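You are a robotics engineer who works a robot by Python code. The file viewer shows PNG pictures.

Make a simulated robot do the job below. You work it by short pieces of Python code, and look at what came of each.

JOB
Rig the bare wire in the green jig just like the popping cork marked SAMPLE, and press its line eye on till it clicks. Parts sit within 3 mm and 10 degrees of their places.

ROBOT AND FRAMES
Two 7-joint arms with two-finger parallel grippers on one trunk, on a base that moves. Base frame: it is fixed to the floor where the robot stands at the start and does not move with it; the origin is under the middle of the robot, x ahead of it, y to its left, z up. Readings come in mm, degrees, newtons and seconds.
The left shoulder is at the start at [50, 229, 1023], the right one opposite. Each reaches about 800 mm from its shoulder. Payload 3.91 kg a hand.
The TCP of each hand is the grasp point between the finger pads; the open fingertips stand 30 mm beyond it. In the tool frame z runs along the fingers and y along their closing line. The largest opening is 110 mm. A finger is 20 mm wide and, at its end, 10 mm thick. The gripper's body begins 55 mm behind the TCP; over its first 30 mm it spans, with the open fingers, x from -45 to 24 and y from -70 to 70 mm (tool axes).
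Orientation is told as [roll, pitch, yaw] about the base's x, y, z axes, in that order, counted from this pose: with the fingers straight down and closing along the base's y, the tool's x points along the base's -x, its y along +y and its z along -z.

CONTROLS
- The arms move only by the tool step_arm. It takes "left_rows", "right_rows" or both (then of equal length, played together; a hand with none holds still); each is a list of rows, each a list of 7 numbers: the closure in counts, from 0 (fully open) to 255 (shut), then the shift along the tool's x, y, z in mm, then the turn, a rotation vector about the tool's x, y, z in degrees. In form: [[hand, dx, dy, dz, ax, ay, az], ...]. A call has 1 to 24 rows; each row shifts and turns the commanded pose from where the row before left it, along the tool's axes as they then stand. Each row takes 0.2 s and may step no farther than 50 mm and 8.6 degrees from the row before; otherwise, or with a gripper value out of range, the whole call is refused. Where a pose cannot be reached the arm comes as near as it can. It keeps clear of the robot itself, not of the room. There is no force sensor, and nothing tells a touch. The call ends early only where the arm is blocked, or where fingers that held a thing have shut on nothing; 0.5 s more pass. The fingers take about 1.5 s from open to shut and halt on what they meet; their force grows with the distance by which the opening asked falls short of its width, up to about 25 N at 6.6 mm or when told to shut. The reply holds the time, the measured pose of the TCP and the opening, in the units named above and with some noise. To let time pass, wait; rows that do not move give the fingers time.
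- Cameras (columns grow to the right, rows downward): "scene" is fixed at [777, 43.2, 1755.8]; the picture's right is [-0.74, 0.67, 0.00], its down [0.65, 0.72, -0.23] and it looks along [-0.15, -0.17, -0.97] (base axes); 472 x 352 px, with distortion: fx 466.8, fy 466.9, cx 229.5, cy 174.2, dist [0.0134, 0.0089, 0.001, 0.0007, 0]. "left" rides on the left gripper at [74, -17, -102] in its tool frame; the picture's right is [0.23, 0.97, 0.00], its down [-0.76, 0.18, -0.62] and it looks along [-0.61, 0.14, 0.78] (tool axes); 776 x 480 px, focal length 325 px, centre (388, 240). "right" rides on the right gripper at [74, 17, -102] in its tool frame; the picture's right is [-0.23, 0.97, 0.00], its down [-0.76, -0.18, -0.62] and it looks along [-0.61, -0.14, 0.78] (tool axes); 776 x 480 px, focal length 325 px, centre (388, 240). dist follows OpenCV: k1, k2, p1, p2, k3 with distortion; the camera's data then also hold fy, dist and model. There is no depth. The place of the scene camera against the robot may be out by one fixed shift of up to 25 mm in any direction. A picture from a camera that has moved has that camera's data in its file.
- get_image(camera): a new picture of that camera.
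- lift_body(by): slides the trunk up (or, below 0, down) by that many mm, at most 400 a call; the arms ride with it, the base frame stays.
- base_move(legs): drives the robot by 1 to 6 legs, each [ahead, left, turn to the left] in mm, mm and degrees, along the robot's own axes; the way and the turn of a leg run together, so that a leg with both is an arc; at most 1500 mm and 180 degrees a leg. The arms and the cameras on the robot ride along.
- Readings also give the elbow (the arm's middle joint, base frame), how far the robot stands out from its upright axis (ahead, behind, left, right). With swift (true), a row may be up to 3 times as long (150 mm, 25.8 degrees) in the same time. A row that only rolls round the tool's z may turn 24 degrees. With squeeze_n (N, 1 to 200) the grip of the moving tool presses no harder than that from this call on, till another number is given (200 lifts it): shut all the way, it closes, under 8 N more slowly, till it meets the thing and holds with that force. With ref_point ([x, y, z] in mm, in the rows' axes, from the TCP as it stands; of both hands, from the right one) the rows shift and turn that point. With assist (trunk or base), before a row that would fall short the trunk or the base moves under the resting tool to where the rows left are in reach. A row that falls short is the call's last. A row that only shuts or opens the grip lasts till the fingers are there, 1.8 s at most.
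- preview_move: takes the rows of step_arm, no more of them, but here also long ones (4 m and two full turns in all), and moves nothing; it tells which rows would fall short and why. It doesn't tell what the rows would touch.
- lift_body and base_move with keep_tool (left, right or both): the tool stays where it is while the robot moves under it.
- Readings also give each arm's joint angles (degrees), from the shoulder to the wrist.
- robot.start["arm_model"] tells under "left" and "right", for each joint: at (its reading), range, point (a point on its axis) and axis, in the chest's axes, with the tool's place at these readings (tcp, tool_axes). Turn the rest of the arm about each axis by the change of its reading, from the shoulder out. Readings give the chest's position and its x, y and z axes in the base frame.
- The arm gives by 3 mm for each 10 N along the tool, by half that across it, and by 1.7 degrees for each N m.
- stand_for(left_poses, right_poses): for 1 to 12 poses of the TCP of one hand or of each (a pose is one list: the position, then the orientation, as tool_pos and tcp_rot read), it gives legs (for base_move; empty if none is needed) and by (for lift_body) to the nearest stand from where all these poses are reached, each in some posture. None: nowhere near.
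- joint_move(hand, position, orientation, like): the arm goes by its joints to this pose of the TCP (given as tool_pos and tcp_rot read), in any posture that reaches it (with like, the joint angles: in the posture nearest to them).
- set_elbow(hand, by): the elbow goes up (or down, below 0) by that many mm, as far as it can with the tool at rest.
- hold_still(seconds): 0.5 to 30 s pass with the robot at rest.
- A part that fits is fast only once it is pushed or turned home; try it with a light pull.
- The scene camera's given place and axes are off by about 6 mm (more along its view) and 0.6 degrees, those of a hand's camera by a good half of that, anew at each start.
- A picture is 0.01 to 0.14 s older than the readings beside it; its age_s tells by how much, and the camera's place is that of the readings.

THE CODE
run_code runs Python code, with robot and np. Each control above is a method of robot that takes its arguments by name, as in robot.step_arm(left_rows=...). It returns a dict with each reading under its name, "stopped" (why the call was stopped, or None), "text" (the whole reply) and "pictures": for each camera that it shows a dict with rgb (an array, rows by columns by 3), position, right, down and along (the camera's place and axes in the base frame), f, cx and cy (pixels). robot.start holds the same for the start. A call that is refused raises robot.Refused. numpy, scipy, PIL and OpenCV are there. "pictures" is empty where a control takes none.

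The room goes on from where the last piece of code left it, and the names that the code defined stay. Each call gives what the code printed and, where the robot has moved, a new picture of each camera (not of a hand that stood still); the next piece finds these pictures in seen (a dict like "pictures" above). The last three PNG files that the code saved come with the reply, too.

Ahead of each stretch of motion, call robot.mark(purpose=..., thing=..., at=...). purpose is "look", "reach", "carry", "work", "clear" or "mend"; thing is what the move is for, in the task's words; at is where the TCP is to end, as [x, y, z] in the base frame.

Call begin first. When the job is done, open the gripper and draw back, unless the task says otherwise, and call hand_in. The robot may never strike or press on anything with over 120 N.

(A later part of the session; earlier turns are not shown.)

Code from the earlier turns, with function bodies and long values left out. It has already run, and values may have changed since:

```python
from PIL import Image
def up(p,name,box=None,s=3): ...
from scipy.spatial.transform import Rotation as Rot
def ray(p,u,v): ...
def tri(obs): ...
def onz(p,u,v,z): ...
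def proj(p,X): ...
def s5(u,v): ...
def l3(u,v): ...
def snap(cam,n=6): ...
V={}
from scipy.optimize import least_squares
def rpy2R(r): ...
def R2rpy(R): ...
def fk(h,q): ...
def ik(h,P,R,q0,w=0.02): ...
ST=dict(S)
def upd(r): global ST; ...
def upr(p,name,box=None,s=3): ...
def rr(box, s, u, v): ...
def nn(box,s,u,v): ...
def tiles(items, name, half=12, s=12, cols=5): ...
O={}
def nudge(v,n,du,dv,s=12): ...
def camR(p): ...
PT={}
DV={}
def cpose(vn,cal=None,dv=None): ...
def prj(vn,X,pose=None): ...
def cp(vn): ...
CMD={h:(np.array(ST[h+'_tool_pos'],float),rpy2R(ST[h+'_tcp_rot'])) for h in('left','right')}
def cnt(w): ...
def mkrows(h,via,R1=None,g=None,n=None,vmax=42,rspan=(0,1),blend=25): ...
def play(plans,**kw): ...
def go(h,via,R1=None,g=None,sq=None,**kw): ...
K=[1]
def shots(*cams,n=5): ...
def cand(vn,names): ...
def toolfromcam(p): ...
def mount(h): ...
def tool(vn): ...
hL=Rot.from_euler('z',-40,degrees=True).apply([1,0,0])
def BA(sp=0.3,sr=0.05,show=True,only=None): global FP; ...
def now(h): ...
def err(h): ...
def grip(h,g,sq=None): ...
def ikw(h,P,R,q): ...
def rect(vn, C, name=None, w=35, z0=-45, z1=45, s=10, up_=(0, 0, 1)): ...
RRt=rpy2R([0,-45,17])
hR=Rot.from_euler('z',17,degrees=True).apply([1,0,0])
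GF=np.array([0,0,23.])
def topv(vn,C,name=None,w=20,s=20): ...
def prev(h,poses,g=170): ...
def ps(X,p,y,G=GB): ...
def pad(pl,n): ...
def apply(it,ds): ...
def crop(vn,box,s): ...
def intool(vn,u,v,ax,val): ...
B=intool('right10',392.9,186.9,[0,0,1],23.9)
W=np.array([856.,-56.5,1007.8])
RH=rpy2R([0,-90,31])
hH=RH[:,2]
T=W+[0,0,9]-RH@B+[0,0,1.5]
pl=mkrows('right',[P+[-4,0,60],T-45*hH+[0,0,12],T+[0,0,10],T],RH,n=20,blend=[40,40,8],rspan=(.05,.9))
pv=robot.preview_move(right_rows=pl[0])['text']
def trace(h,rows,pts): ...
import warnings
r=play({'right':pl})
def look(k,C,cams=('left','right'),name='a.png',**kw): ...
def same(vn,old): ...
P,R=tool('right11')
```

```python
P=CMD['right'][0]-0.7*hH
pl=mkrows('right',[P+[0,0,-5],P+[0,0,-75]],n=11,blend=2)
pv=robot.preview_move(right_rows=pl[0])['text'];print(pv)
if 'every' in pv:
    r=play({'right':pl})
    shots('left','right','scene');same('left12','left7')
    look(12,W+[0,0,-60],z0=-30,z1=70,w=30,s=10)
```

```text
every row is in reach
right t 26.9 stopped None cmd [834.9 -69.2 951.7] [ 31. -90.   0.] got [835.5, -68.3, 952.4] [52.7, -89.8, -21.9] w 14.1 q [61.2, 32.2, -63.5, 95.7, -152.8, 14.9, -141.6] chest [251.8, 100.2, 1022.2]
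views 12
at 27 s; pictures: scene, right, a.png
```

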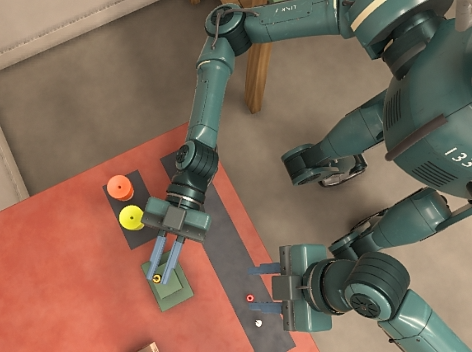

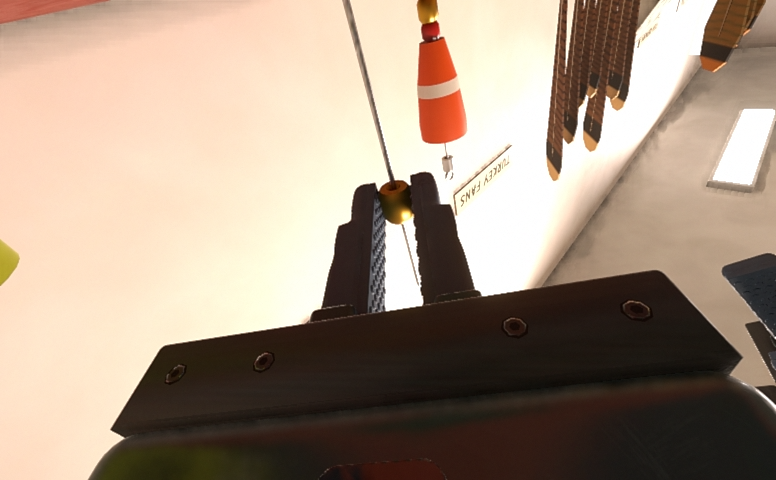

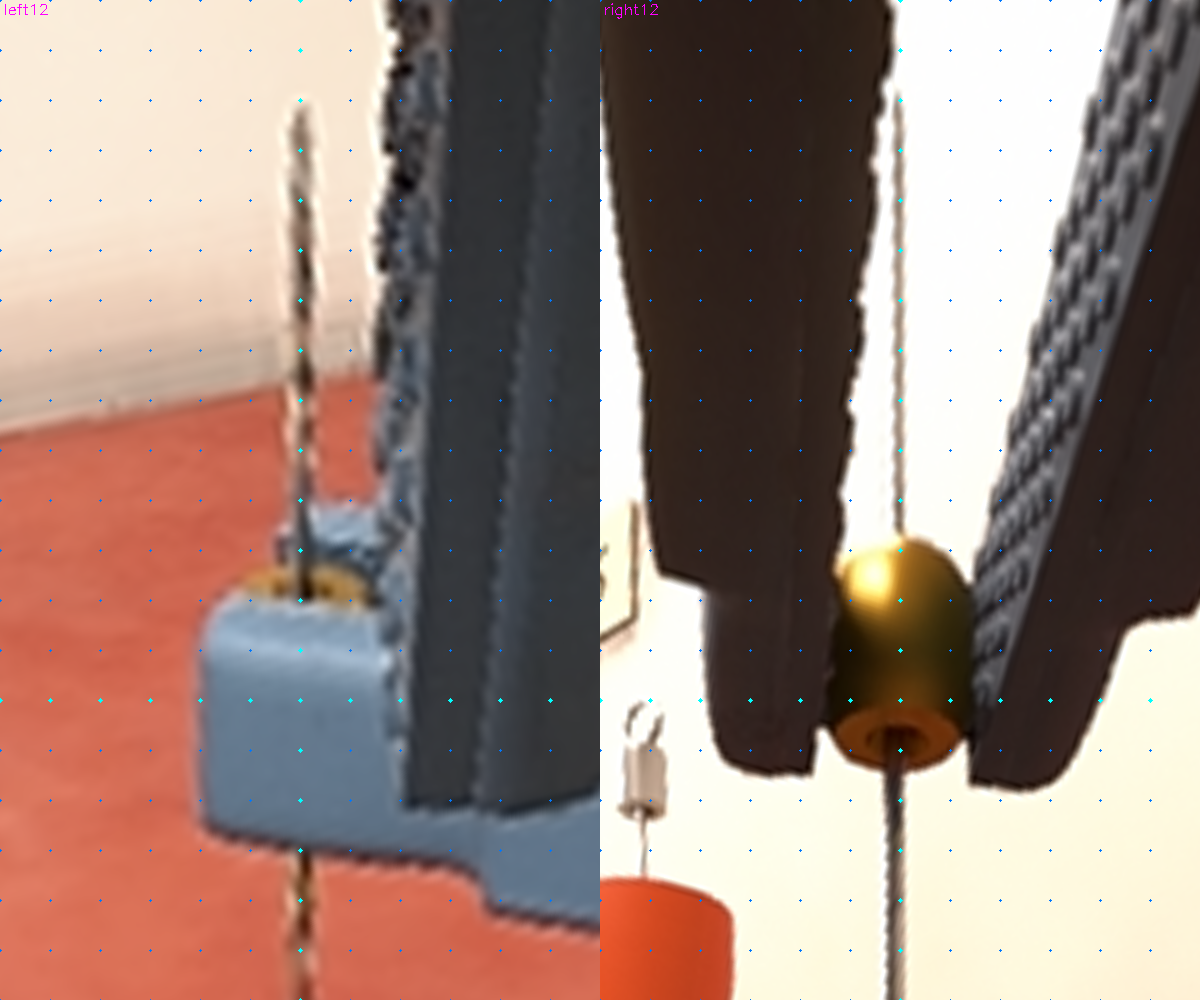

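```python
def chk(h,pl):
    pv=robot.preview_move(**{h+'_rows':pl[0]})['text']
    assert 'every row is in reach' in pv,pv
    return pl
def run(h,pl,**kw):
    r=play({h:chk(h,pl)},**kw)
    if r['stopped']:
        CMD[h]=(np.array(r[h+'_tool_pos'],float),rpy2R(r[h+'_tcp_rot']));raise RuntimeError(r['stopped'])
    return r
def pre(pl,n,g):return ([[g,0,0,0,0,0,0]]*n+pl[0],pl[1],pl[2])
F=np.array([807.4,-240.8,893.])
T=F-46*hR+[0,0,24]-RRt@GF
P=CMD['right'][0]
robot.mark(purpose='clear',thing='brass weight',at=T.tolist())
pl=pre(mkrows('right',[P-55*hH+[0,0,14],T+[0,15,25],T],RRt,cnt(56),n=11,blend=[35,25],rspan=(.05,1)),1,cnt(34))
r=run('right',pl)
RD_=np.array([759.7,75.7,827.])
Pl,RLd=ps(RD_+[0,0,35],0,-40)
robot.mark(purpose='reach',thing='red bead',at=[759.7,75.7,851])
r=run('left',mkrows('left',[Pl],RLd,cnt(36),n=9))
shots('left','right','scene')
it=cand('left13',['red','m2','m3','b1','b2'])+cand('right13',['f1','f2','f3','b1','b2','b4','s1'])
tiles(it,'a.png',12,10,6)
```

```text
right t 30.2 stopped None cmd [ 747.9 -259.   933.3] [  0. -45.  17.] got [747.0, -257.9, 931.3] [-0.1, -45.0, 16.8] w 56.1 q [86.6, 57.4, -77.6, 102.1, -100.3, 55.8, -165.2] chest [251.7, 100.2, 1022.2]
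left t 32.5 stopped None cmd [759.7  75.7 885. ] [  0.   0. -40.] got [759.4, 75.9, 885.8] [-0.1, 0.2, -40.2] w 36.1 q [104.2, 28.0, -100.7, 88.4, -77.2, 86.7, -146.1] chest [251.7, 100.2, 1022.9]
views 13
at 32 s; pictures: scene, right, left, a.png
```

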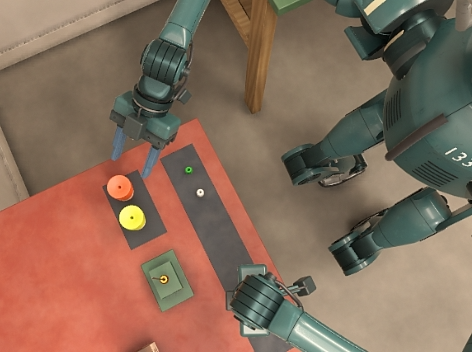

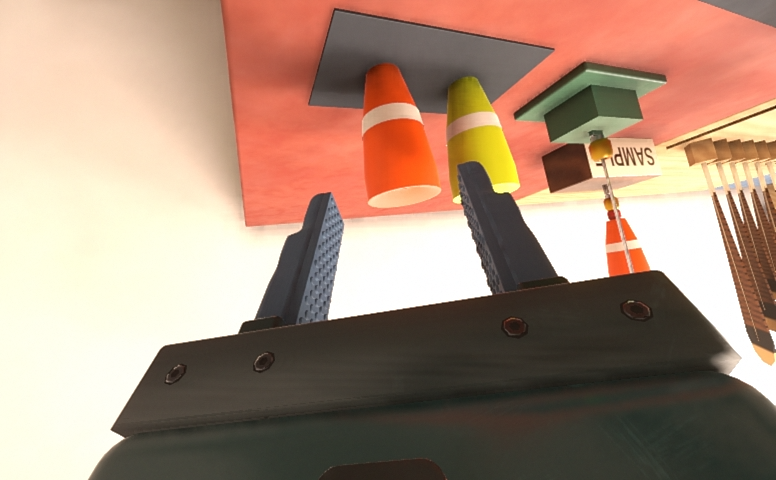

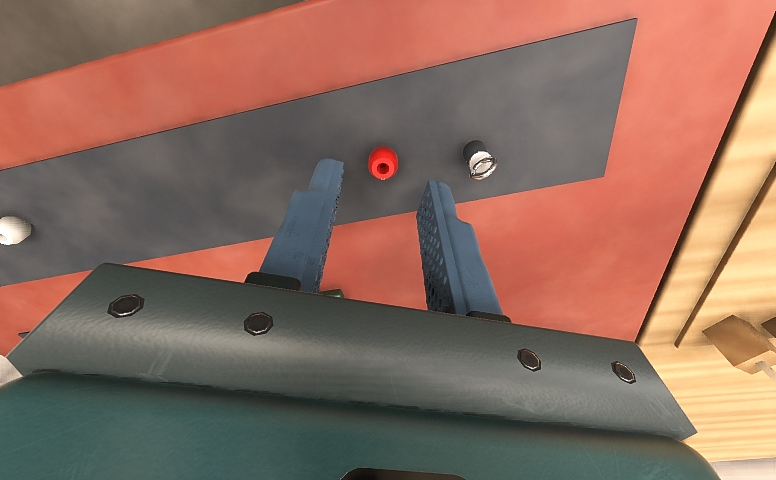

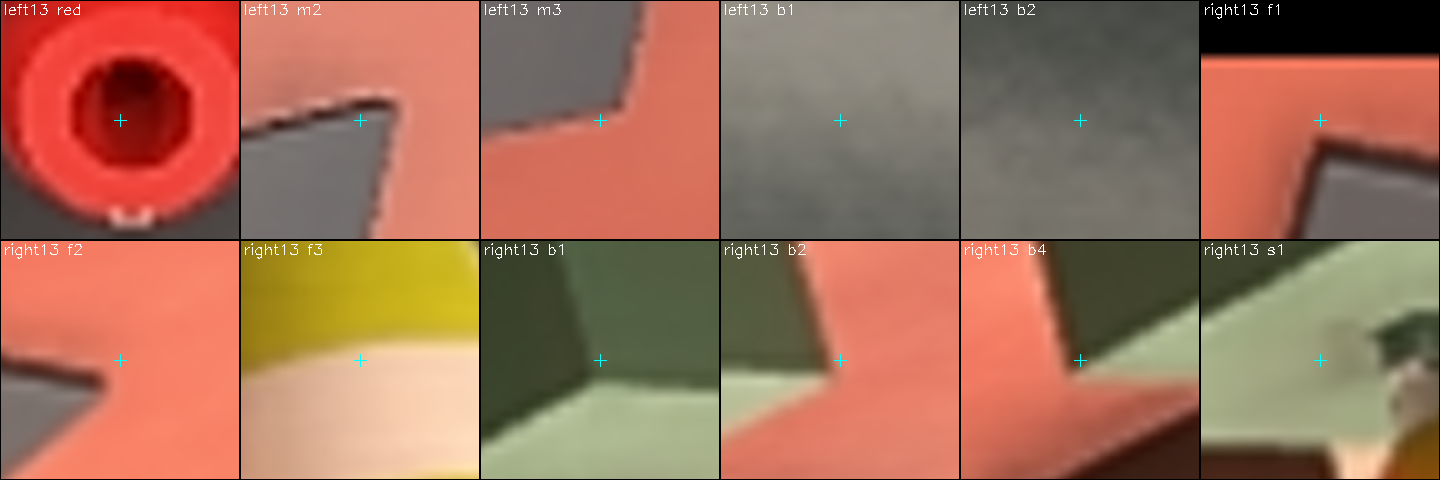

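```python
def apply(it,ds,s=12):
    for (v,n,_,_),d in zip(it,ds):
        if d is None: del O[v,n]
        else: nudge(v,n,*d,s)
apply(it,[(11,-7),(37,-19),(23,-11),None,None,(-1,33),(-12,32),None,(-8,21),(-5,14),(-8,16),None],10)
BA(sp=.8,sr=.07,show=False)
P,R=tool('left13');e=P-CMD['left'][0];print(e,PT['red'],PT['m2'],PT['tip'])
zm=PT['m2'][2]
r=run('left',mkrows('left',[np.r_[PT['red'][:2],zm+30.4]-e],None,cnt(30),n=5))
shots('left')
it=cand('left14',['red','m2','m3'])
tiles(it,'a.png',12,10,3)
```

```text
[ 0.1 -0.1  0. ] [759.4  76.  834.2] [753.5 198.8 820.6] [ 855.8  -56.2 1007.9]
left t 33.7 stopped None cmd [759.2  76.  851. ] [  0.   0. -40.] got [759.9, 76.3, 851.8] [-0.1, 0.2, -40.2] w 30.0 q [101.0, 28.2, -102.1, 89.4, -80.0, 83.5, -145.4] chest [251.7, 100.3, 1022.9]
views 14
at 34 s; pictures: scene, left, a.png
```

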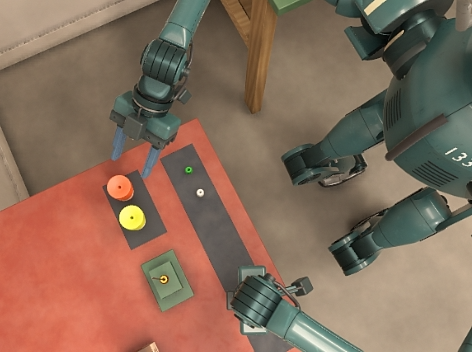

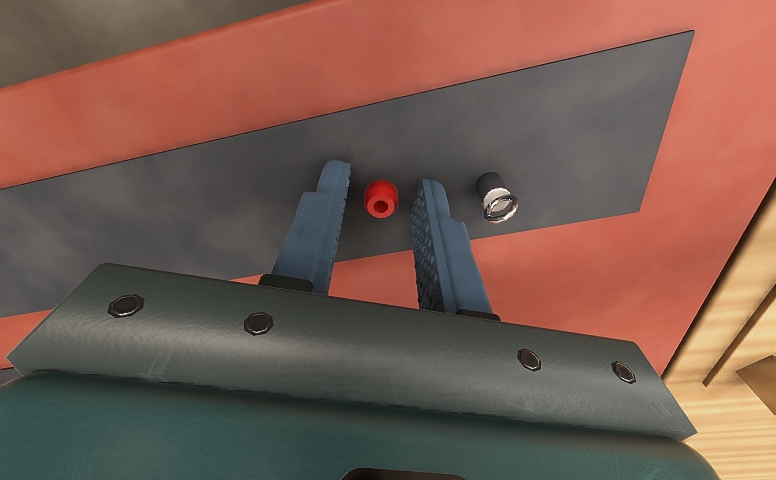

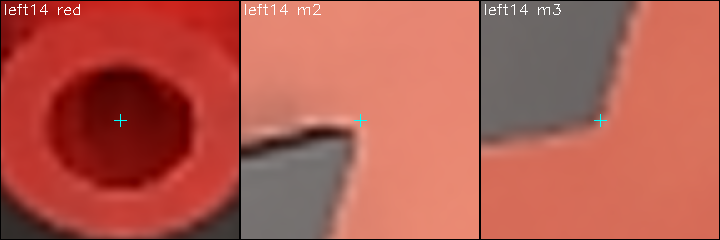

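```python
apply(it,[(1,7),(-3,11),(0,6)],10)
def fitview(vn,sp=.8,sr=.07):
    ns=[n for v,n in O if v==vn and n in PT];X=np.array([PT[n] for n in ns]);uv=np.array([O[vn,n] for n in ns])
    s=least_squares(lambda d:np.r_[((prj(vn,X,cpose(vn,None,d))-uv)/.35).ravel(),d/np.array([sp]*3+[sr]*3)],np.zeros(6));DV[vn]=s.x;print(vn,'dv',s.x,'cost',round(2*s.cost,1))
    return tool(vn)
P,R=fitview('left14');q=R.T@(PT['red']-P);print(P,'red top in tool',q)
if abs(q[1])<1 and q[2]<17.8 and abs(q[0])<2:
    r=grip('left',255,200);shots('left')
    Image.fromarray(np.hstack([crop(v,(342,155,422,245),8) for v in('left14','left15')])).save('a.png')
```

```text
left14 dv [-0.  -0.3 -0.1  0.  -0.   0. ] cost 0.3
[759.2  76.4 851. ] red top in tool [-0.5 -0.2 16.8]
left t 34.5 stopped None cmd [759.2  76.  851. ] [  0.   0. -40.] got [759.9, 76.3, 851.8] [0.0, 0.2, -40.2] w 13.1 q [101.0, 28.2, -102.1, 89.4, -80.0, 83.5, -145.4] chest [251.8, 100.2, 1022.9]
views 15
at 35 s; pictures: scene, left, a.png
```

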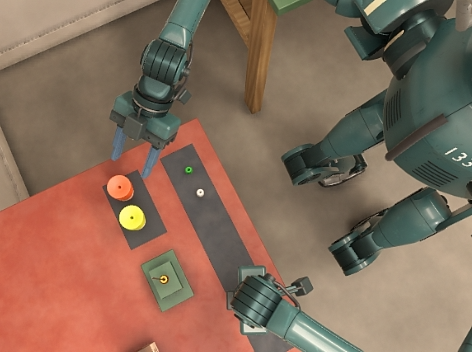

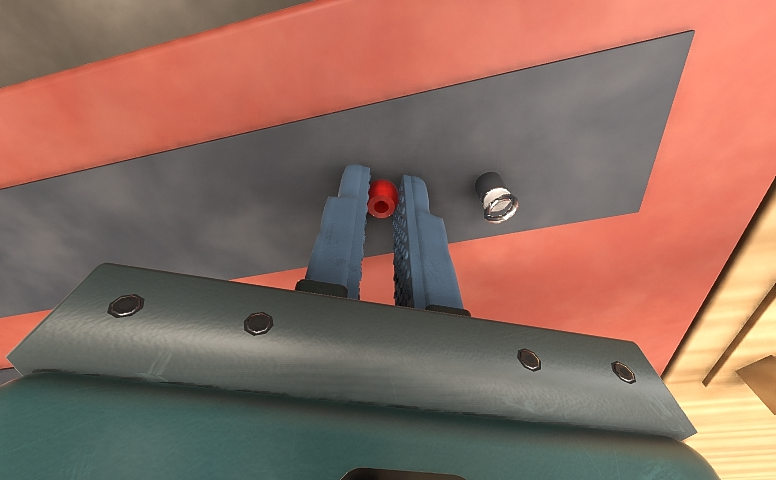

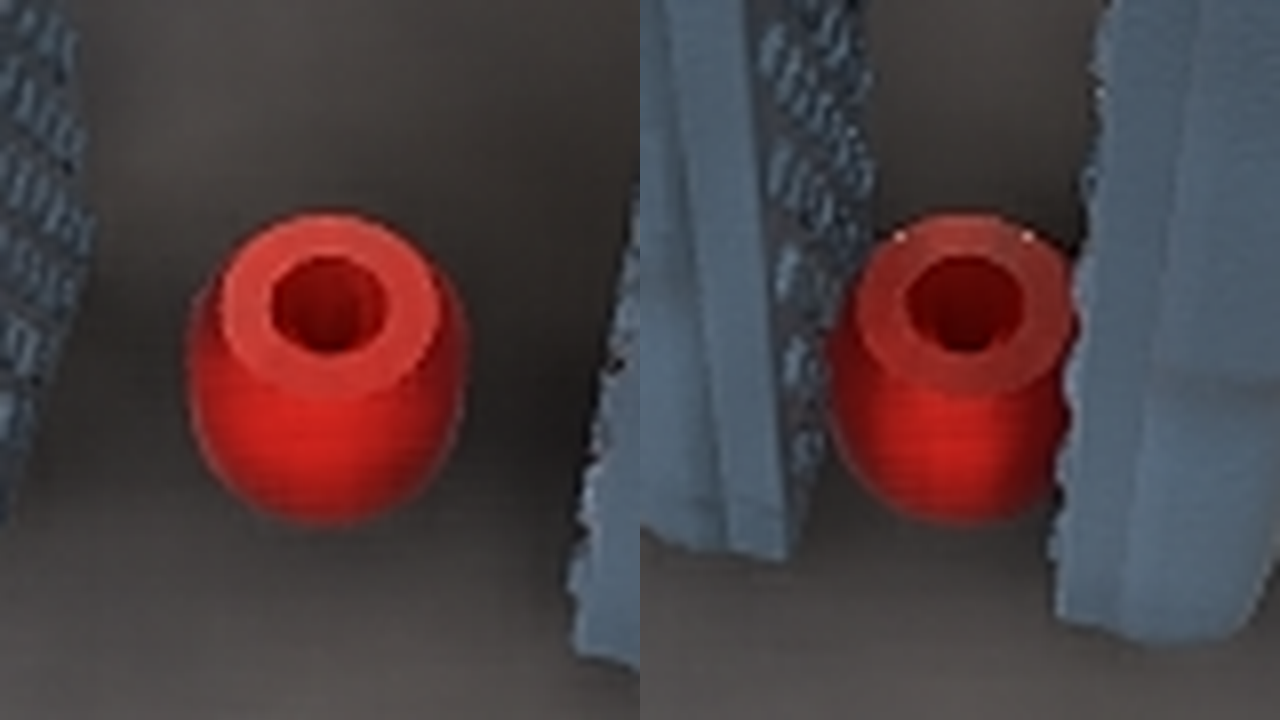

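```python
def holepx(vn,u,v,rad=10):
    im=np.array(V[vn]['rgb']).sum(2);yy,xx=np.mgrid[:480,:776];d=np.hypot(xx-u,yy-v);m=d<rad
    ring=np.median(im[(d>rad-1.5)&m]);w=np.clip((ring-im)/(0.3*ring),0,1)*m;w[w<.4]=0
    return np.array([(w*xx).sum(),(w*yy).sum()])/w.sum()
B=np.array([-.5,0,30.3]);W=np.array([855.9,-56.4,1007.9])
T=W+[0,0,16]-RLd@B
robot.mark(purpose='carry',thing='red bead',at=(W+[0,0,-68]-RLd@B).tolist())
h0=holepx('left15',381,206.5)
P=CMD['left'][0]
r=run('left',mkrows('left',[P+[2,-3,22]],n=4));shots('left',n=3)
h1=holepx('left16',381,206.5);print(h0,h1)
if np.linalg.norm(h1-h0)<.7:
    P=CMD['left'][0];d=np.r_[(T-P)[:2],0];d/=np.linalg.norm(d)
    r=run('left',mkrows('left',[T-45*d+[0,0,6],T],n=14,blend=40))
    shots('left','scene');print(holepx('left17',381,206.5))
    it=cand('left17',['b1','b2','b3','b4','f2','f3','s1','s4','yellow','orange','tip','f1'])
    tiles(it,'b.png',12,10,6)
    look(17,W,('left',),z0=-40,z1=50,s=12)
```

```text
left t 35.6 stopped None cmd [761.2  73.  873. ] [  0.   0. -40.] got [761.2, 72.9, 874.3] [-0.1, 0.2, -40.2] w 13.1 q [102.8, 27.6, -100.6, 88.0, -78.3, 86.0, -146.0] chest [251.8, 100.2, 1022.9]
views 16
[380.6 206.4] [380.6 206.3]
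Traceback (most recent call last):
  File "code37", line 15, in <module>
    r=run('left',mkrows('left',[T-45*d+[0,0,6],T],n=14,blend=40))
  File "code34", line 7, in run
    r=play({h:chk(h,pl)},**kw)
              ~~~^^^^^^
  File "code34", line 4, in chk
    assert 'every row is in reach' in pv,pv
           ^^^^^^^^^^^^^^^^^^^^^^^^^^^^^
AssertionError: left hand would fall short: row 11, 12, 13 (row 11: joint 7 at its end (1 is at the shoulder); short by 23.0 mm and 0.0 degrees; no clear posture reaches the last pose from here; it does with the base 100.0 mm ahead and 0.0 to the left; it does with the tool turned by [-19.0, -23.0, 0.0] degrees about the base axes; with assist the robot looks for a place from which the rows are in reach)
at 36 s; pictures: scene, left
```

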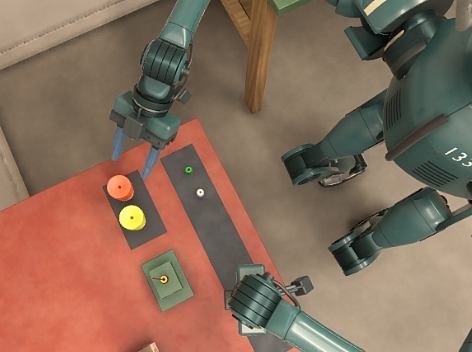

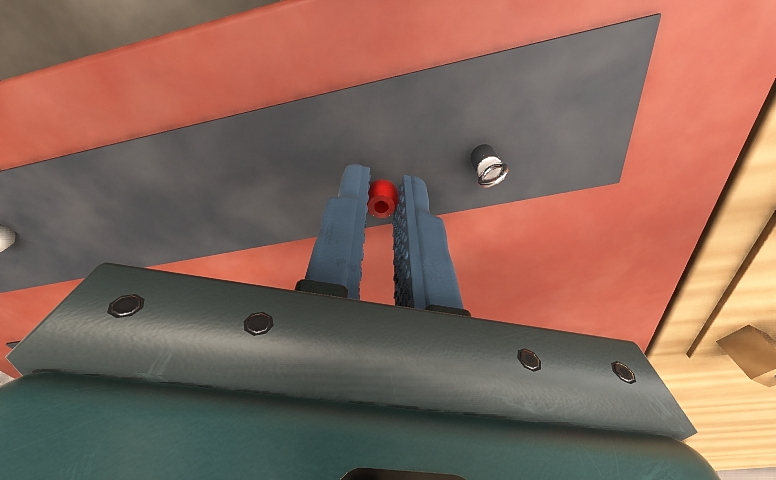

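```python
def pz(P,R):return list(map(float,P))+list(map(float,R2rpy(R)))
Lp=[ps((856,-56,1037),0,-40),ps((856,-56,945),0,-40),ps((778,121,828),0,70),ps((856,-56,1037),0,70)]
Rp=[ps((807,-241,893),-45,17),ps((856,-56,1095),-45,17),ps((856,-56,964),-45,17),ps((681,-195,827),0,10),ps((856,-56,1037),0,10),ps((856,-56,975),0,10)]
print(robot.stand_for(left_poses=[pz(*p) for p in Lp],right_poses=[pz(*p) for p in Rp])['text'])
A=np.array(ST['chest axes']);C=np.array(ST['chest position'])
for ah,dz in((100,0),(120,0),(100,60)):
    print(ah,dz)
    for h,L in(('left',Lp),('right',[CMD['right']]+Rp)):
        q=np.array(ST[h+'_joint angles'])
        for P,R in L:
            q,e_=ik(h,A@(P-C)-[ah,0,dz],A@R,q);print('  ',h,P,q,round(e_,1),fk(h,q)[2][3])
```

```text
legs: [[150.0, 0.0, 0.0]]
by: 200.0
100 0
   left [ 856.  -56. 1060.] [ 116.5    1.8  -92.    49.9  -68.5  105.9 -154. ] 0.0 [328.2 218.5 138. ]
   left [856. -56. 968.] [ 108.9    6.9  -95.2   63.4  -71.9   95.8 -148.2] 0.0 [344.1 246.6  98.6]
   left [778. 121. 851.] [ 109.5   43.  -109.6  115.5  -79.6   78.7  -25.7] 0.0 [278.  426.8  73.5]
   left [ 856.  -56. 1060.] [118.4   1.6 -96.2  50.  -64.6 104.1 -44.8] 0.0 [324.1 217.9 145.8]
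   right [ 747.9 -259.   933.3] [  86.4   71.   -76.7  124.8 -103.4   57.3 -154.2] 0.0 [ 169.5 -515.8   -2.9]
   right [ 791.4 -245.8  909.3] [  84.1   62.6  -79.   117.6 -109.    55.2 -152.5] 0.0 [ 209.6 -495.3  -12.7]
   right [ 840.4  -60.8 1111.3] [ 110.7   24.3  -74.5   95.2  -98.6   78.  -137.1] 0.0 [ 319.8 -339.1  107.7]
   right [840.4 -60.8 980.3] [  98.    28.7  -82.1  107.9 -114.    69.1 -128. ] 0.0 [ 328.3 -360.6   41.8]
   right [ 681. -195.  850.] [  93.    48.3  -90.2  118.4  -87.3   90.9 -135.2] 0.0 [ 271.  -447.1   11.5]
   right [ 856.  -56. 1060.] [ 112.3   -1.8  -82.3   46.3  -77.9  110.1 -153.5] 0.0 [ 335.1 -199.7  119.9]
   right [856. -56. 998.] [ 106.2    2.5  -84.2   57.   -79.7  104.1 -148.7] 0.0 [ 347.7 -222.9   88.5]
120 0
   left [ 856.  -56. 1060.] [ 117.3    4.9  -91.4   57.8  -67.   105.  -149.1] 0.0 [326.3 235.6 142. ]
   left [856. -56. 968.] [ 109.7    9.3  -95.    70.1  -71.1   95.  -144. ] 0.0 [341.7 259.4 102.5]
   left [778. 121. 851.] [ 109.8   44.6 -109.3  120.   -80.2   78.8  -22.7] 0.0 [272.5 433.1  73.3]
   left [ 856.  -56. 1060.] [119.3   4.8 -95.2  57.8 -63.6 103.1 -40. ] 0.0 [321.9 235.1 150.3]
   right [ 747.9 -259.   933.3] [  86.5   73.7  -76.5  129.  -103.7   57.5 -152.3] 0.0 [ 155.8 -521.1   -1.8]
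   right [ 791.4 -245.8  909.3] [  84.    65.1  -78.9  122.1 -109.9   55.6 -150. ] 0.0 [ 197.9 -502.   -11.7]
   right [ 840.4  -60.8 1111.3] [ 111.5   25.4  -74.1   99.3  -98.2   79.1 -133.9] 0.0 [ 316.3 -344.5  110.6]
   right [840.4 -60.8 980.3] [  98.6   29.5  -82.2  112.1 -114.4   70.6 -124.6] 0.0 [ 325.9 -364.6   44.5]
   right [ 681. -195.  850.] [  93.3   49.8  -90.3  122.8  -87.    90.7 -132.3] 0.0 [ 265.1 -452.9   12.1]
   right [ 856.  -56. 1060.] [ 112.4    1.5  -81.6   54.7  -76.1  109.8 -148. ] 0.0 [ 336.  -217.3  120.9]
   right [856. -56. 998.] [ 106.4    5.1  -83.8   64.1  -78.3  103.8 -144. ] 0.0 [ 347.4 -237.    89.7]
100 60
   left [ 856.  -56. 1060.] [ 111.6    5.6  -94.    59.8  -70.4   99.1 -149.7] 0.0 [339.3 239.4 112.9]
   left [856. -56. 968.] [ 103.9    8.4  -98.    68.   -75.1   89.7 -146.1] 0.0 [351.3 254.5  71.5]
   left [778. 121. 851.] [  97.8   43.3 -107.3  115.   -89.8   76.8  -23.9] 0.0 [287.2 427.9  26.6]
   left [ 856.  -56. 1060.] [110.8   5.7 -92.5  59.8 -71.8  99.9 -39.4] 0.0 [340.7 239.7 109.3]
   right [ 747.9 -259.   933.3] [  78.9   71.6  -80.7  125.4 -113.2   49.7 -151.7] 0.0 [ 165.  -517.   -19.3]
   right [ 791.4 -245.8  909.3] [  77.    62.6  -82.2  117.2 -117.7   48.4 -150. ] 0.0 [ 206.6 -495.2  -33.5]
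   right [ 840.4  -60.8 1111.3] [ 103.8   26.6  -76.3  102.3 -105.7   74.9 -133. ] 0.0 [ 326.6 -350.3   72.7]
   right [840.4 -60.8 980.3] [  90.4   29.4  -84.5  110.2 -123.2   66.4 -125.3] 0.0 [ 329.9 -363.9    3.7]
   right [ 681. -195.  850.] [  85.1   48.1  -92.6  117.9  -95.9   86.  -135.2] 0.0 [ 271.1 -446.3  -20. ]
   right [ 856.  -56. 1060.] [ 105.1    2.3  -81.7   56.7  -81.9  105.5 -148.6] 0.0 [ 349.1 -221.7   83.9]
   right [856. -56. 998.] [  99.2    4.9  -84.3   63.3  -84.6   99.9 -145.9] 0.0 [ 356.3 -235.4   51.8]
at 36 s; pictures: scene
```

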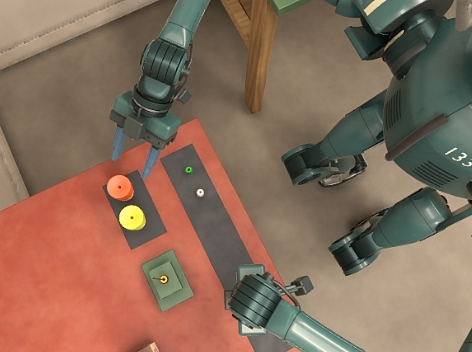

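```python
r=upd(robot.base_move(legs=[[120,0,0]],keep_tool='both'));print(r['text'])
print(CMD)
```

```text
t: 38.6
left_tool_pos: [758.7, 73.5, 874.9]
left_tcp_rot: [-0.1, 0.2, -40.2]
left_width: 13.0
left_joint angles: [106.2, 36.6, -100.2, 117.1, -78.3, 83.9, -126.2]
left_elbow: [763.0, 374.4, 1093.5]
right_tool_pos: [743.7, -257.0, 932.5]
right_tcp_rot: [-0.1, -45.0, 16.9]
right_width: 56.1
right_joint angles: [85.0, 73.7, -75.2, 129.4, -104.5, 57.7, -151.8]
right_elbow: [378.9, -476.1, 1020.9]
trunk travel left (down, up): [-244.0, 259.0]
robot x, y, heading: [365.6, 68.0, -15.2]
stands out: [496.0, 295.0, 460.0, 585.0]
chest position: [364.6, 68.3, 1023.1]
chest axes: [[0.9647, -0.2632, 0.0003], [0.2632, 0.9647, 0.0], [-0.0003, 0.0001, 1.0]]
{'left': (array([761.2,  73. , 873. ]), array([[-0.8,  0.6,  0. ],
       [ 0.6,  0.8,  0. ],
       [-0. ,  0. , -1. ]])), 'right': (array([ 747.9, -259. ,  933.3]), array([[-0.7, -0.3,  0.7],
       [-0.2,  1. ,  0.2],
       [-0.7,  0. , -0.7]]))}
at 39 s; pictures: scene
```

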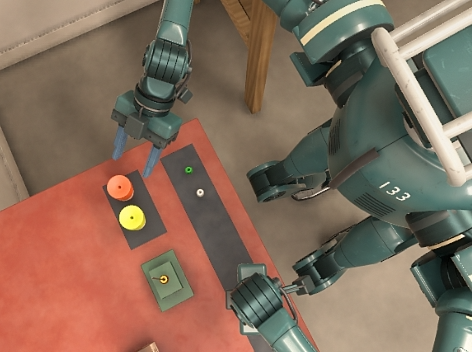

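```python
for h in('left','right'):CMD[h]=((np.array(ST[h+'_tool_pos'])+now(h)[0])/2,CMD[h][1])
P=CMD['left'][0];d=np.r_[(T-P)[:2],0];d/=np.linalg.norm(d)
r=run('left',mkrows('left',[T-45*d+[0,0,6],T],n=13,blend=40))
shots('left','right');k=str(K[0]);print(holepx('left'+k,381,206.5))
it=cand('left'+k,['b1','b2','b3','b4','f2','f3','s1','s4','yellow','orange','tip','f1'])
tiles(it,'b.png',12,10,6)
look(k,W,('left',),z0=-40,z1=50,s=12)
```

```text
left t 41.7 stopped None cmd [ 855.5  -56.1 1054.2] [  0.   0. -40.] got [855.2, -56.2, 1054.1] [0.0, 0.2, -40.2] w 13.0 q [116.2, 4.9, -90.8, 58.0, -68.1, 104.9, -149.2] chest [365.5, 69.2, 1024.3]
views 17
[380.6 206.3]
at 42 s; pictures: scene, left, b.png, a.png
```

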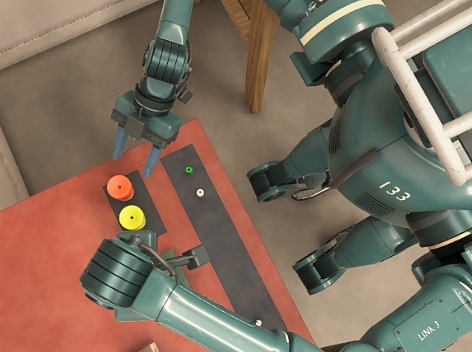

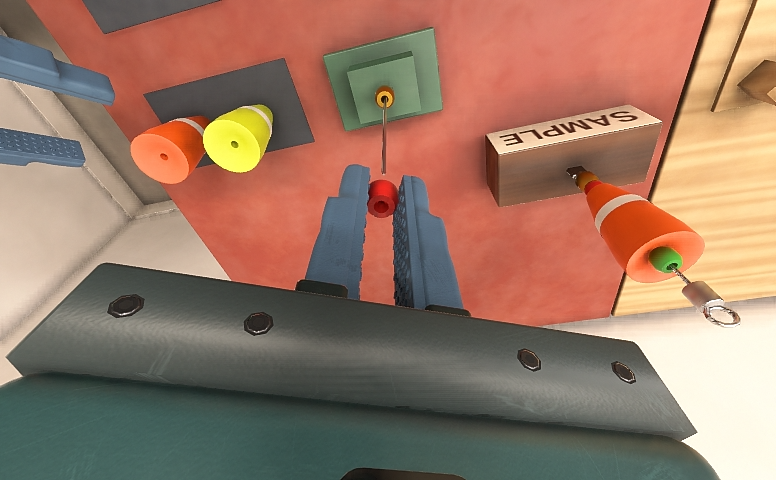

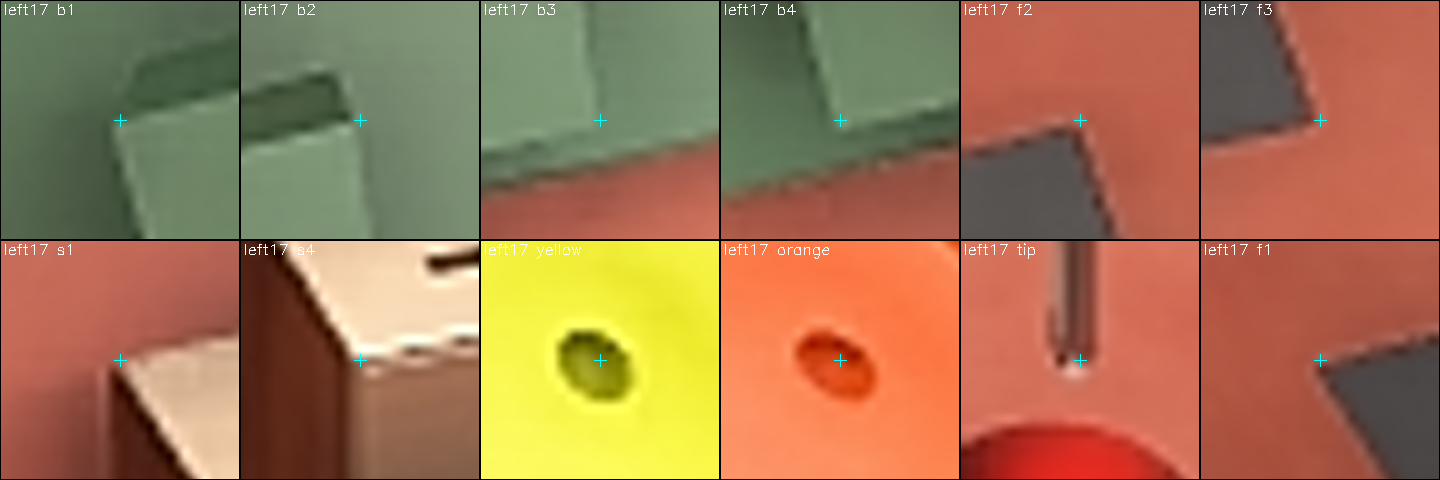

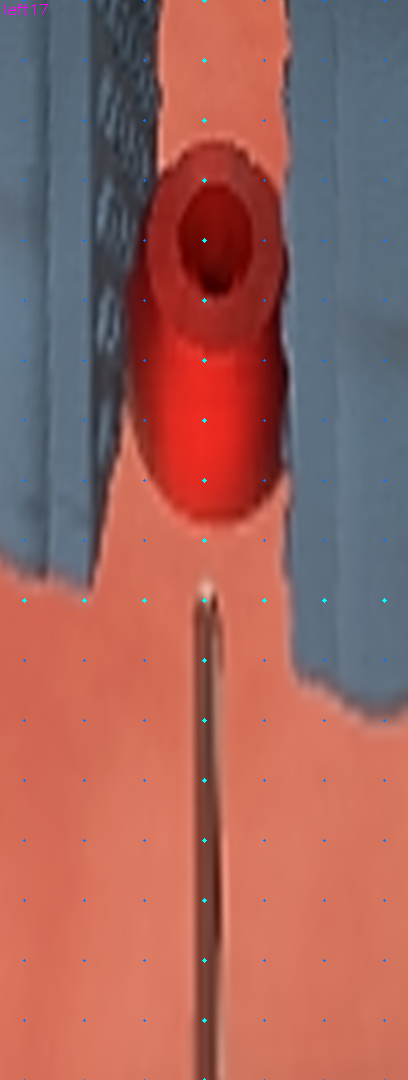

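```python
apply(it,[(-6,3),(-4,0),(-4,6),(-4,6),(-2,7),(-6,8),(-4,8),(-6,11),(-3,6),(-3,6),(-6,9),(-6,7)],10)
BA(sp=.8,sr=.07,show=False)
P,R=tool('left17');Bw=P+R@B;tipw=onz(cp('left17'),*O['left17','tip'],PT['tip'][2])
print(PT['tip'],PT['wb'],tipw,Bw)
d=np.r_[(tipw-Bw)[:2],0];assert np.linalg.norm(d)<2.5
C0=CMD['left'][0]+d;dz=Bw[2]-tipw[2]
r=run('left',mkrows('left',[C0+[0,0,-6],C0+[0,0,-dz-66]],n=11,blend=3))
shots('left','right');k=K[0]
Image.fromarray(crop('left%d'%k,(320,130,440,310),6)).save('a.png')
```

```text
[ 855.9  -56.3 1007.9] [856.3 -56.6 862.1] [ 855.9  -56.3 1007.9] [ 855.8  -57.1 1023.5]
left t 44.3 stopped None cmd [855.6 -55.3 972.6] [  0.   0. -40.] got [856.4, -55.8, 970.8] [-0.1, 0.2, -40.2] w 13.0 q [110.0, 8.9, -95.2, 68.8, -70.6, 95.4, -145.0] chest [365.8, 69.7, 1023.5]
views 18
at 44 s; pictures: scene, left, a.png
```

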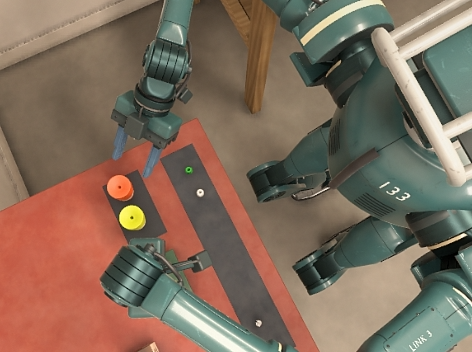

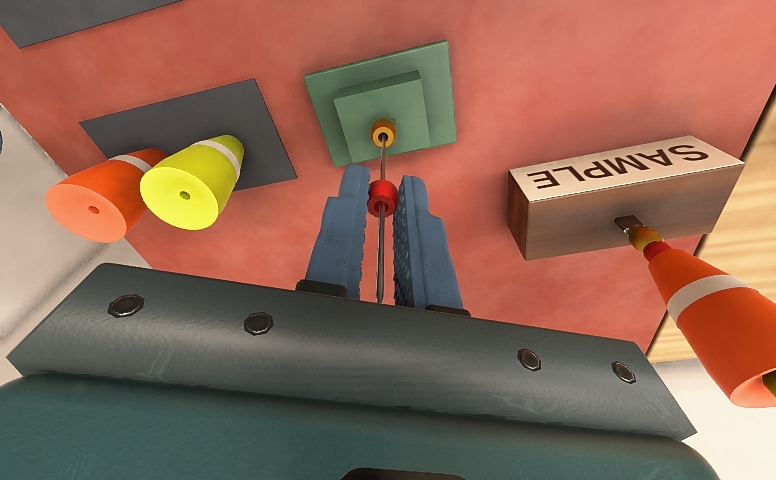

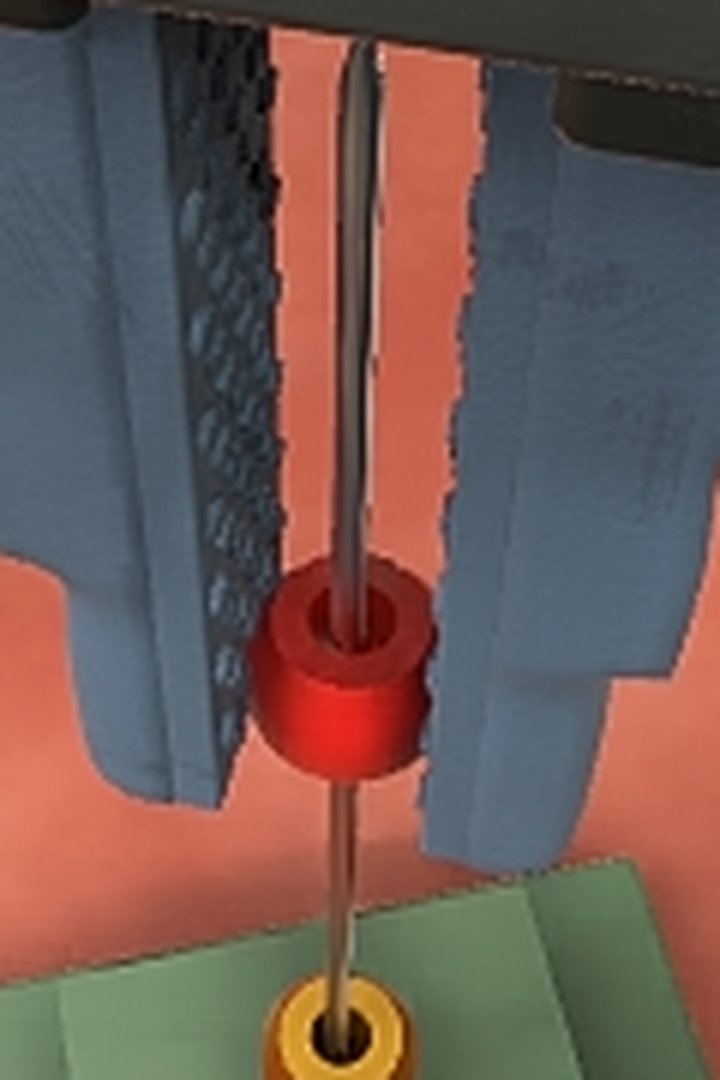

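```python
E,res=tri([(cp('left3'),650.5,181),(cp('left4'),671,241.5),(cp('left14'),501,208),(cp('left13'),483,168),(cp('scene0'),258.1,322.9)]);print(E,res)
SE,res=tri([(cp('left2'),531,288.5),(cp('left6'),631.5,283),(cp('left17'),722,314.5),(cp('right11'),439.5,103)]);print(SE,res)
Image.fromarray(np.hstack([rect(v,E,w=12,z0=-30,z1=12,s=20) for v in('left3','left4','right1')])).save('a.png')
Image.fromarray(np.hstack([rect(v,SE,w=12,z0=-50,z1=12,s=15) for v in('left2','left6','right11','left17')])).save('b.png')
Image.fromarray(np.hstack([topv(v,E,w=15,s=15) for v in('left13','left14','scene0')])).save('c.png')
```

```text
[778.4 120.2 841.3] [0.5, 0.2, 0.3, 0.1, 0.9]
[ 993.5   72.4 1044.2] [0.5, 0.4, 0.7, 1.4]
at 44 s; pictures: a.png, b.png, c.png
```

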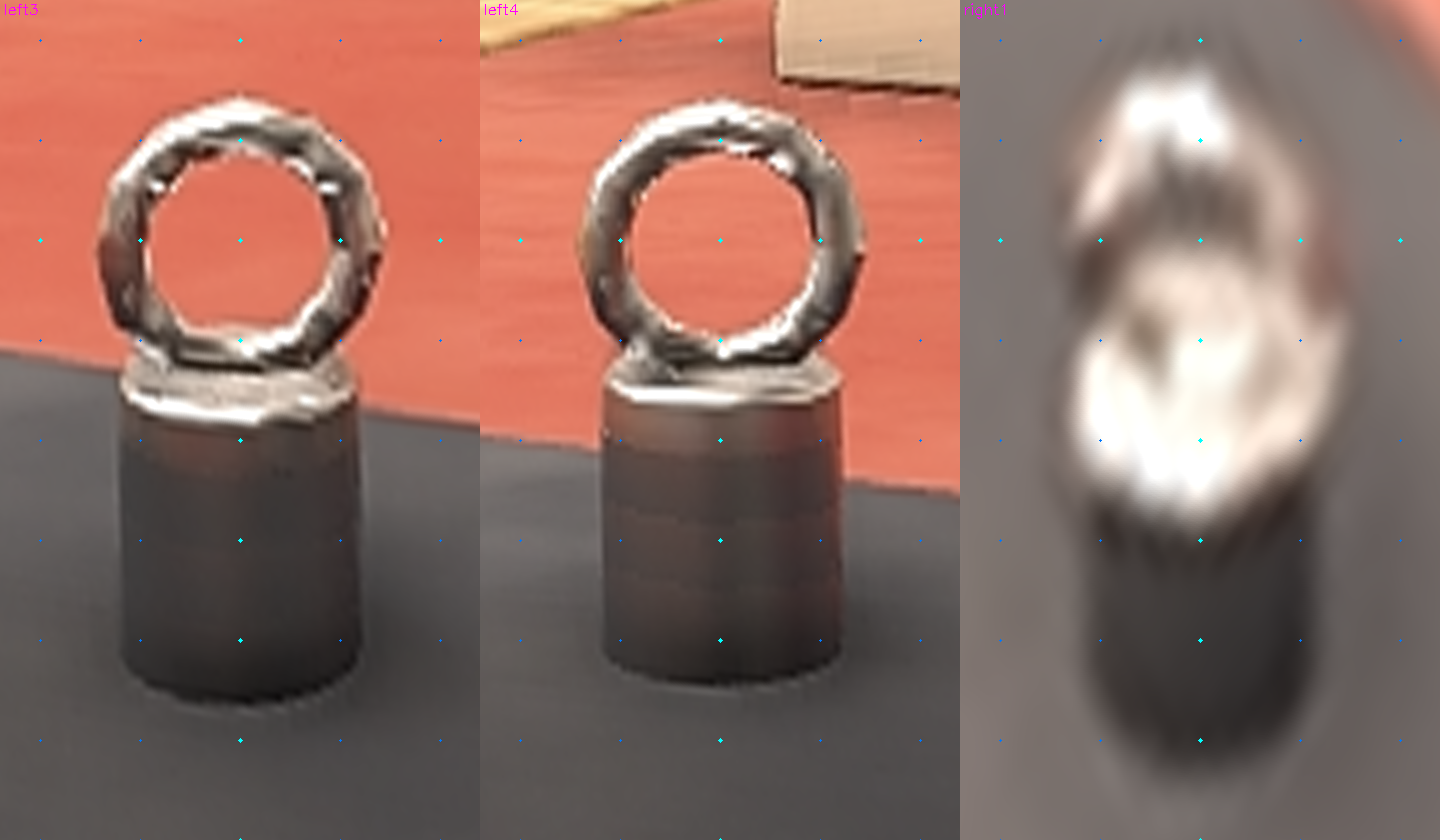

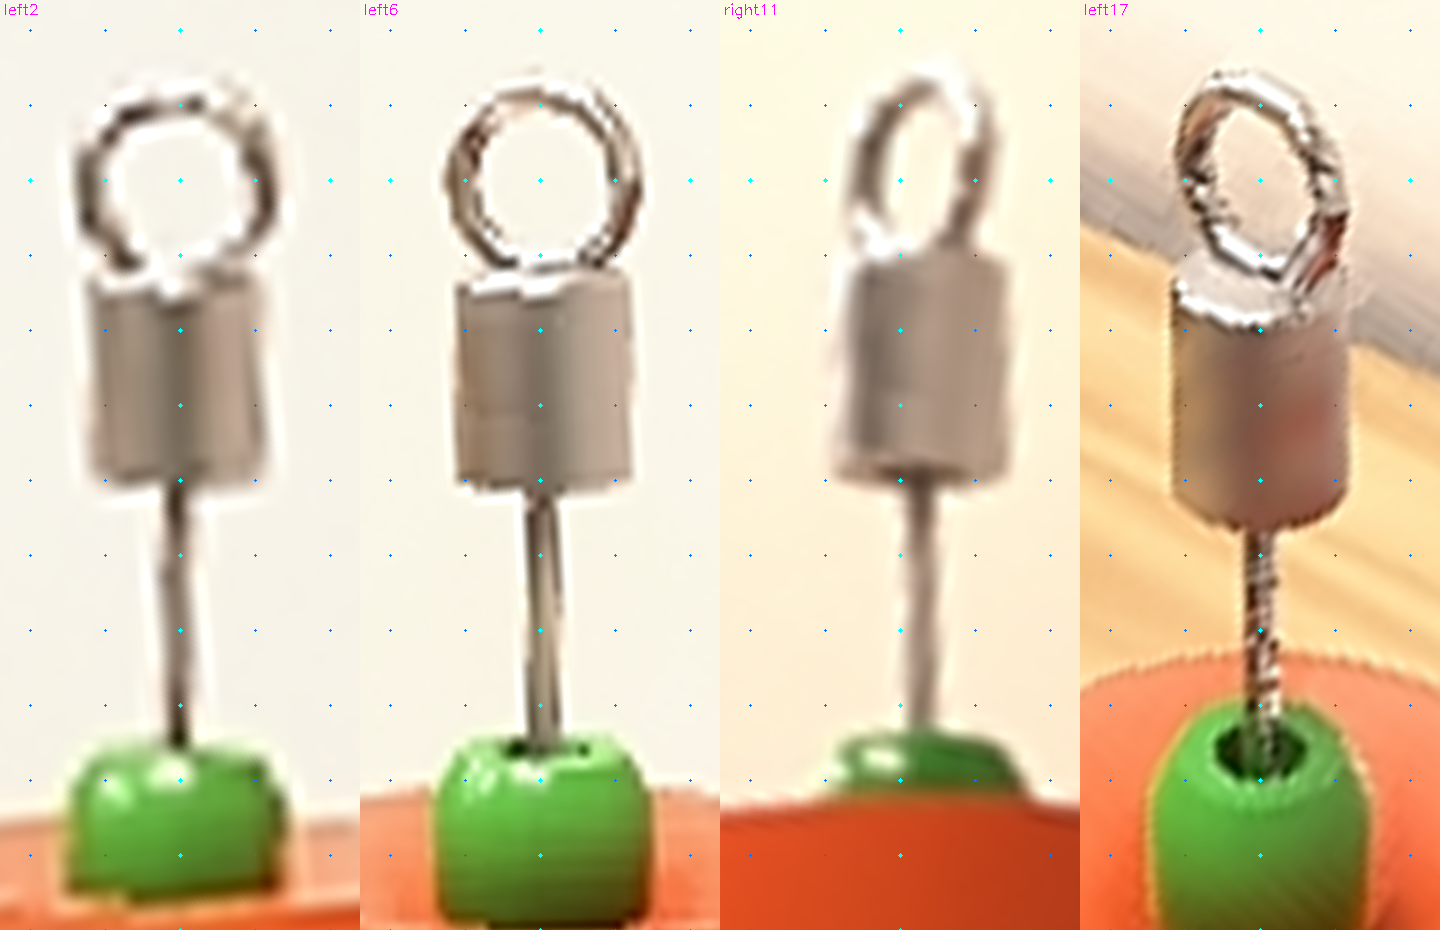

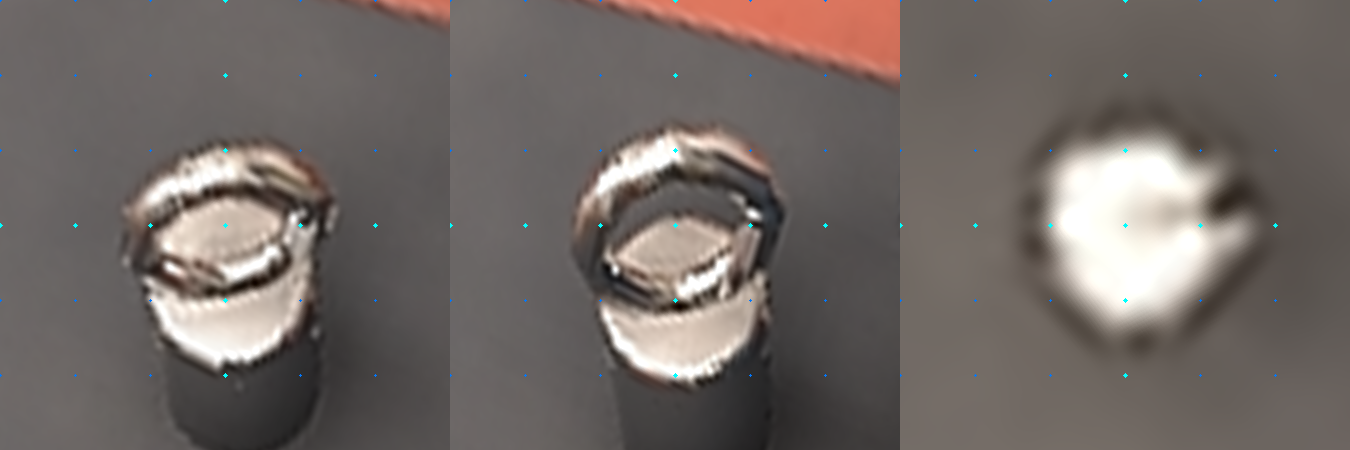

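```python
P=CMD['left'][0];T=np.array([776,120,970.])
robot.mark(purpose='clear',thing='red bead',at=T.tolist())
r=run('left',pre(mkrows('left',[P-50*hL+[0,0,8],T],rpy2R([0,0,5]),cnt(30),n=9,blend=25,rspan=(.2,1)),1,cnt(30)))
P,R=tool('right18');print(P,V['right18']['tcp'],CMD['right'][0])
for yaw in(24,28,32):
    print(yaw,prev('right',[ps(F,-45,yaw,GF),ps(F+[0,0,100],-45,yaw,GF),ps((856,-56,1100),-45,yaw,GF),ps((856,-56,963),-45,yaw,GF)]))
shots('left','right','scene');k=str(K[0])
it=cand('right'+k,['f1','f2','f4','b1','b2','b4'])
tiles(it,'a.png',12,10,6)
```

```text
Traceback (most recent call last):
  File "code43", line 4, in <module>
    r=run('left',pre(mkrows('left',[P-50*hL+[0,0,8],T],rpy2R([0,0,5]),cnt(30),n=9,blend=25,rspan=(.2,1)),1,cnt(30)))
  File "code34", line 7, in run
    r=play({h:chk(h,pl)},**kw)
  File "code10", line 25, in play
    r=upd(robot.step_arm(**{h+'_rows':p[0] for h,p in plans.items()},**kw))
          ~~~~~~~~~~~~~~^^^^^^^^^^^^^^^^^^^^^^^^^^^^^^^^^^^^^^^^^^^^^^^^^^
Refused: row 5 steps farther than a row can; nothing moved
at 44 s; pictures: scene
```

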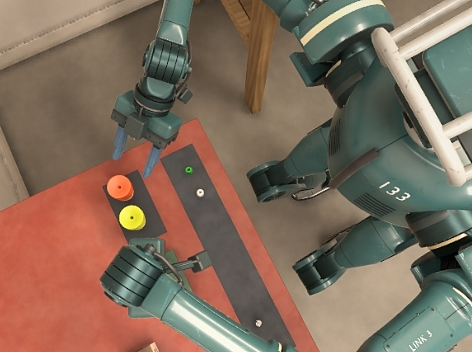

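```python
P=CMD['left'][0];T=np.array([776,120,970.])
r=run('left',pre(mkrows('left',[P-50*hL+[0,0,8],T],rpy2R([0,0,5]),cnt(30),n=11,blend=25,rspan=(.2,1)),1,cnt(30)))
for yaw in(24,28,32):
    print(yaw,prev('right',[ps(F,-45,yaw,GF),ps(F+[0,0,100],-45,yaw,GF),ps((856,-56,1100),-45,yaw,GF),ps((856,-56,963),-45,yaw,GF)]))
shots('left','right','scene');k=str(K[0])
P,R=tool('right'+k);print(P,V['right'+k]['tcp'],CMD['right'][0])
it=cand('right'+k,['f1','f2','f4','b1','b2','b4'])
tiles(it,'a.png',12,10,6)
upr(V['right'+k],'b.png',(290,0,700,280),3)
```

```text
left t 47.4 stopped None cmd [776. 120. 970.] [-0.  0.  5.] got [775.8, 119.2, 970.9] [0.1, 0.1, 4.9] w 30.2 q [119.7, 43.8, -98.7, 113.6, -65.6, 92.6, -91.1] chest [365.7, 69.8, 1023.1]
24 every row is in reach
28 every row is in reach
32 right hand would fall short: row 1, 2 (row 1: joint 7 at its end (1 is at the shoulder); short by 8.0 mm and 3.0 degrees; another posture of the arm reaches the last pose; with assist the robot looks 
views 19
[ 744.9 -256.9  932.6] [ 744.1 -257.   932.4] [ 744.2 -256.9  932.6]
at 47 s; pictures: scene, left, a.png, b.png
```

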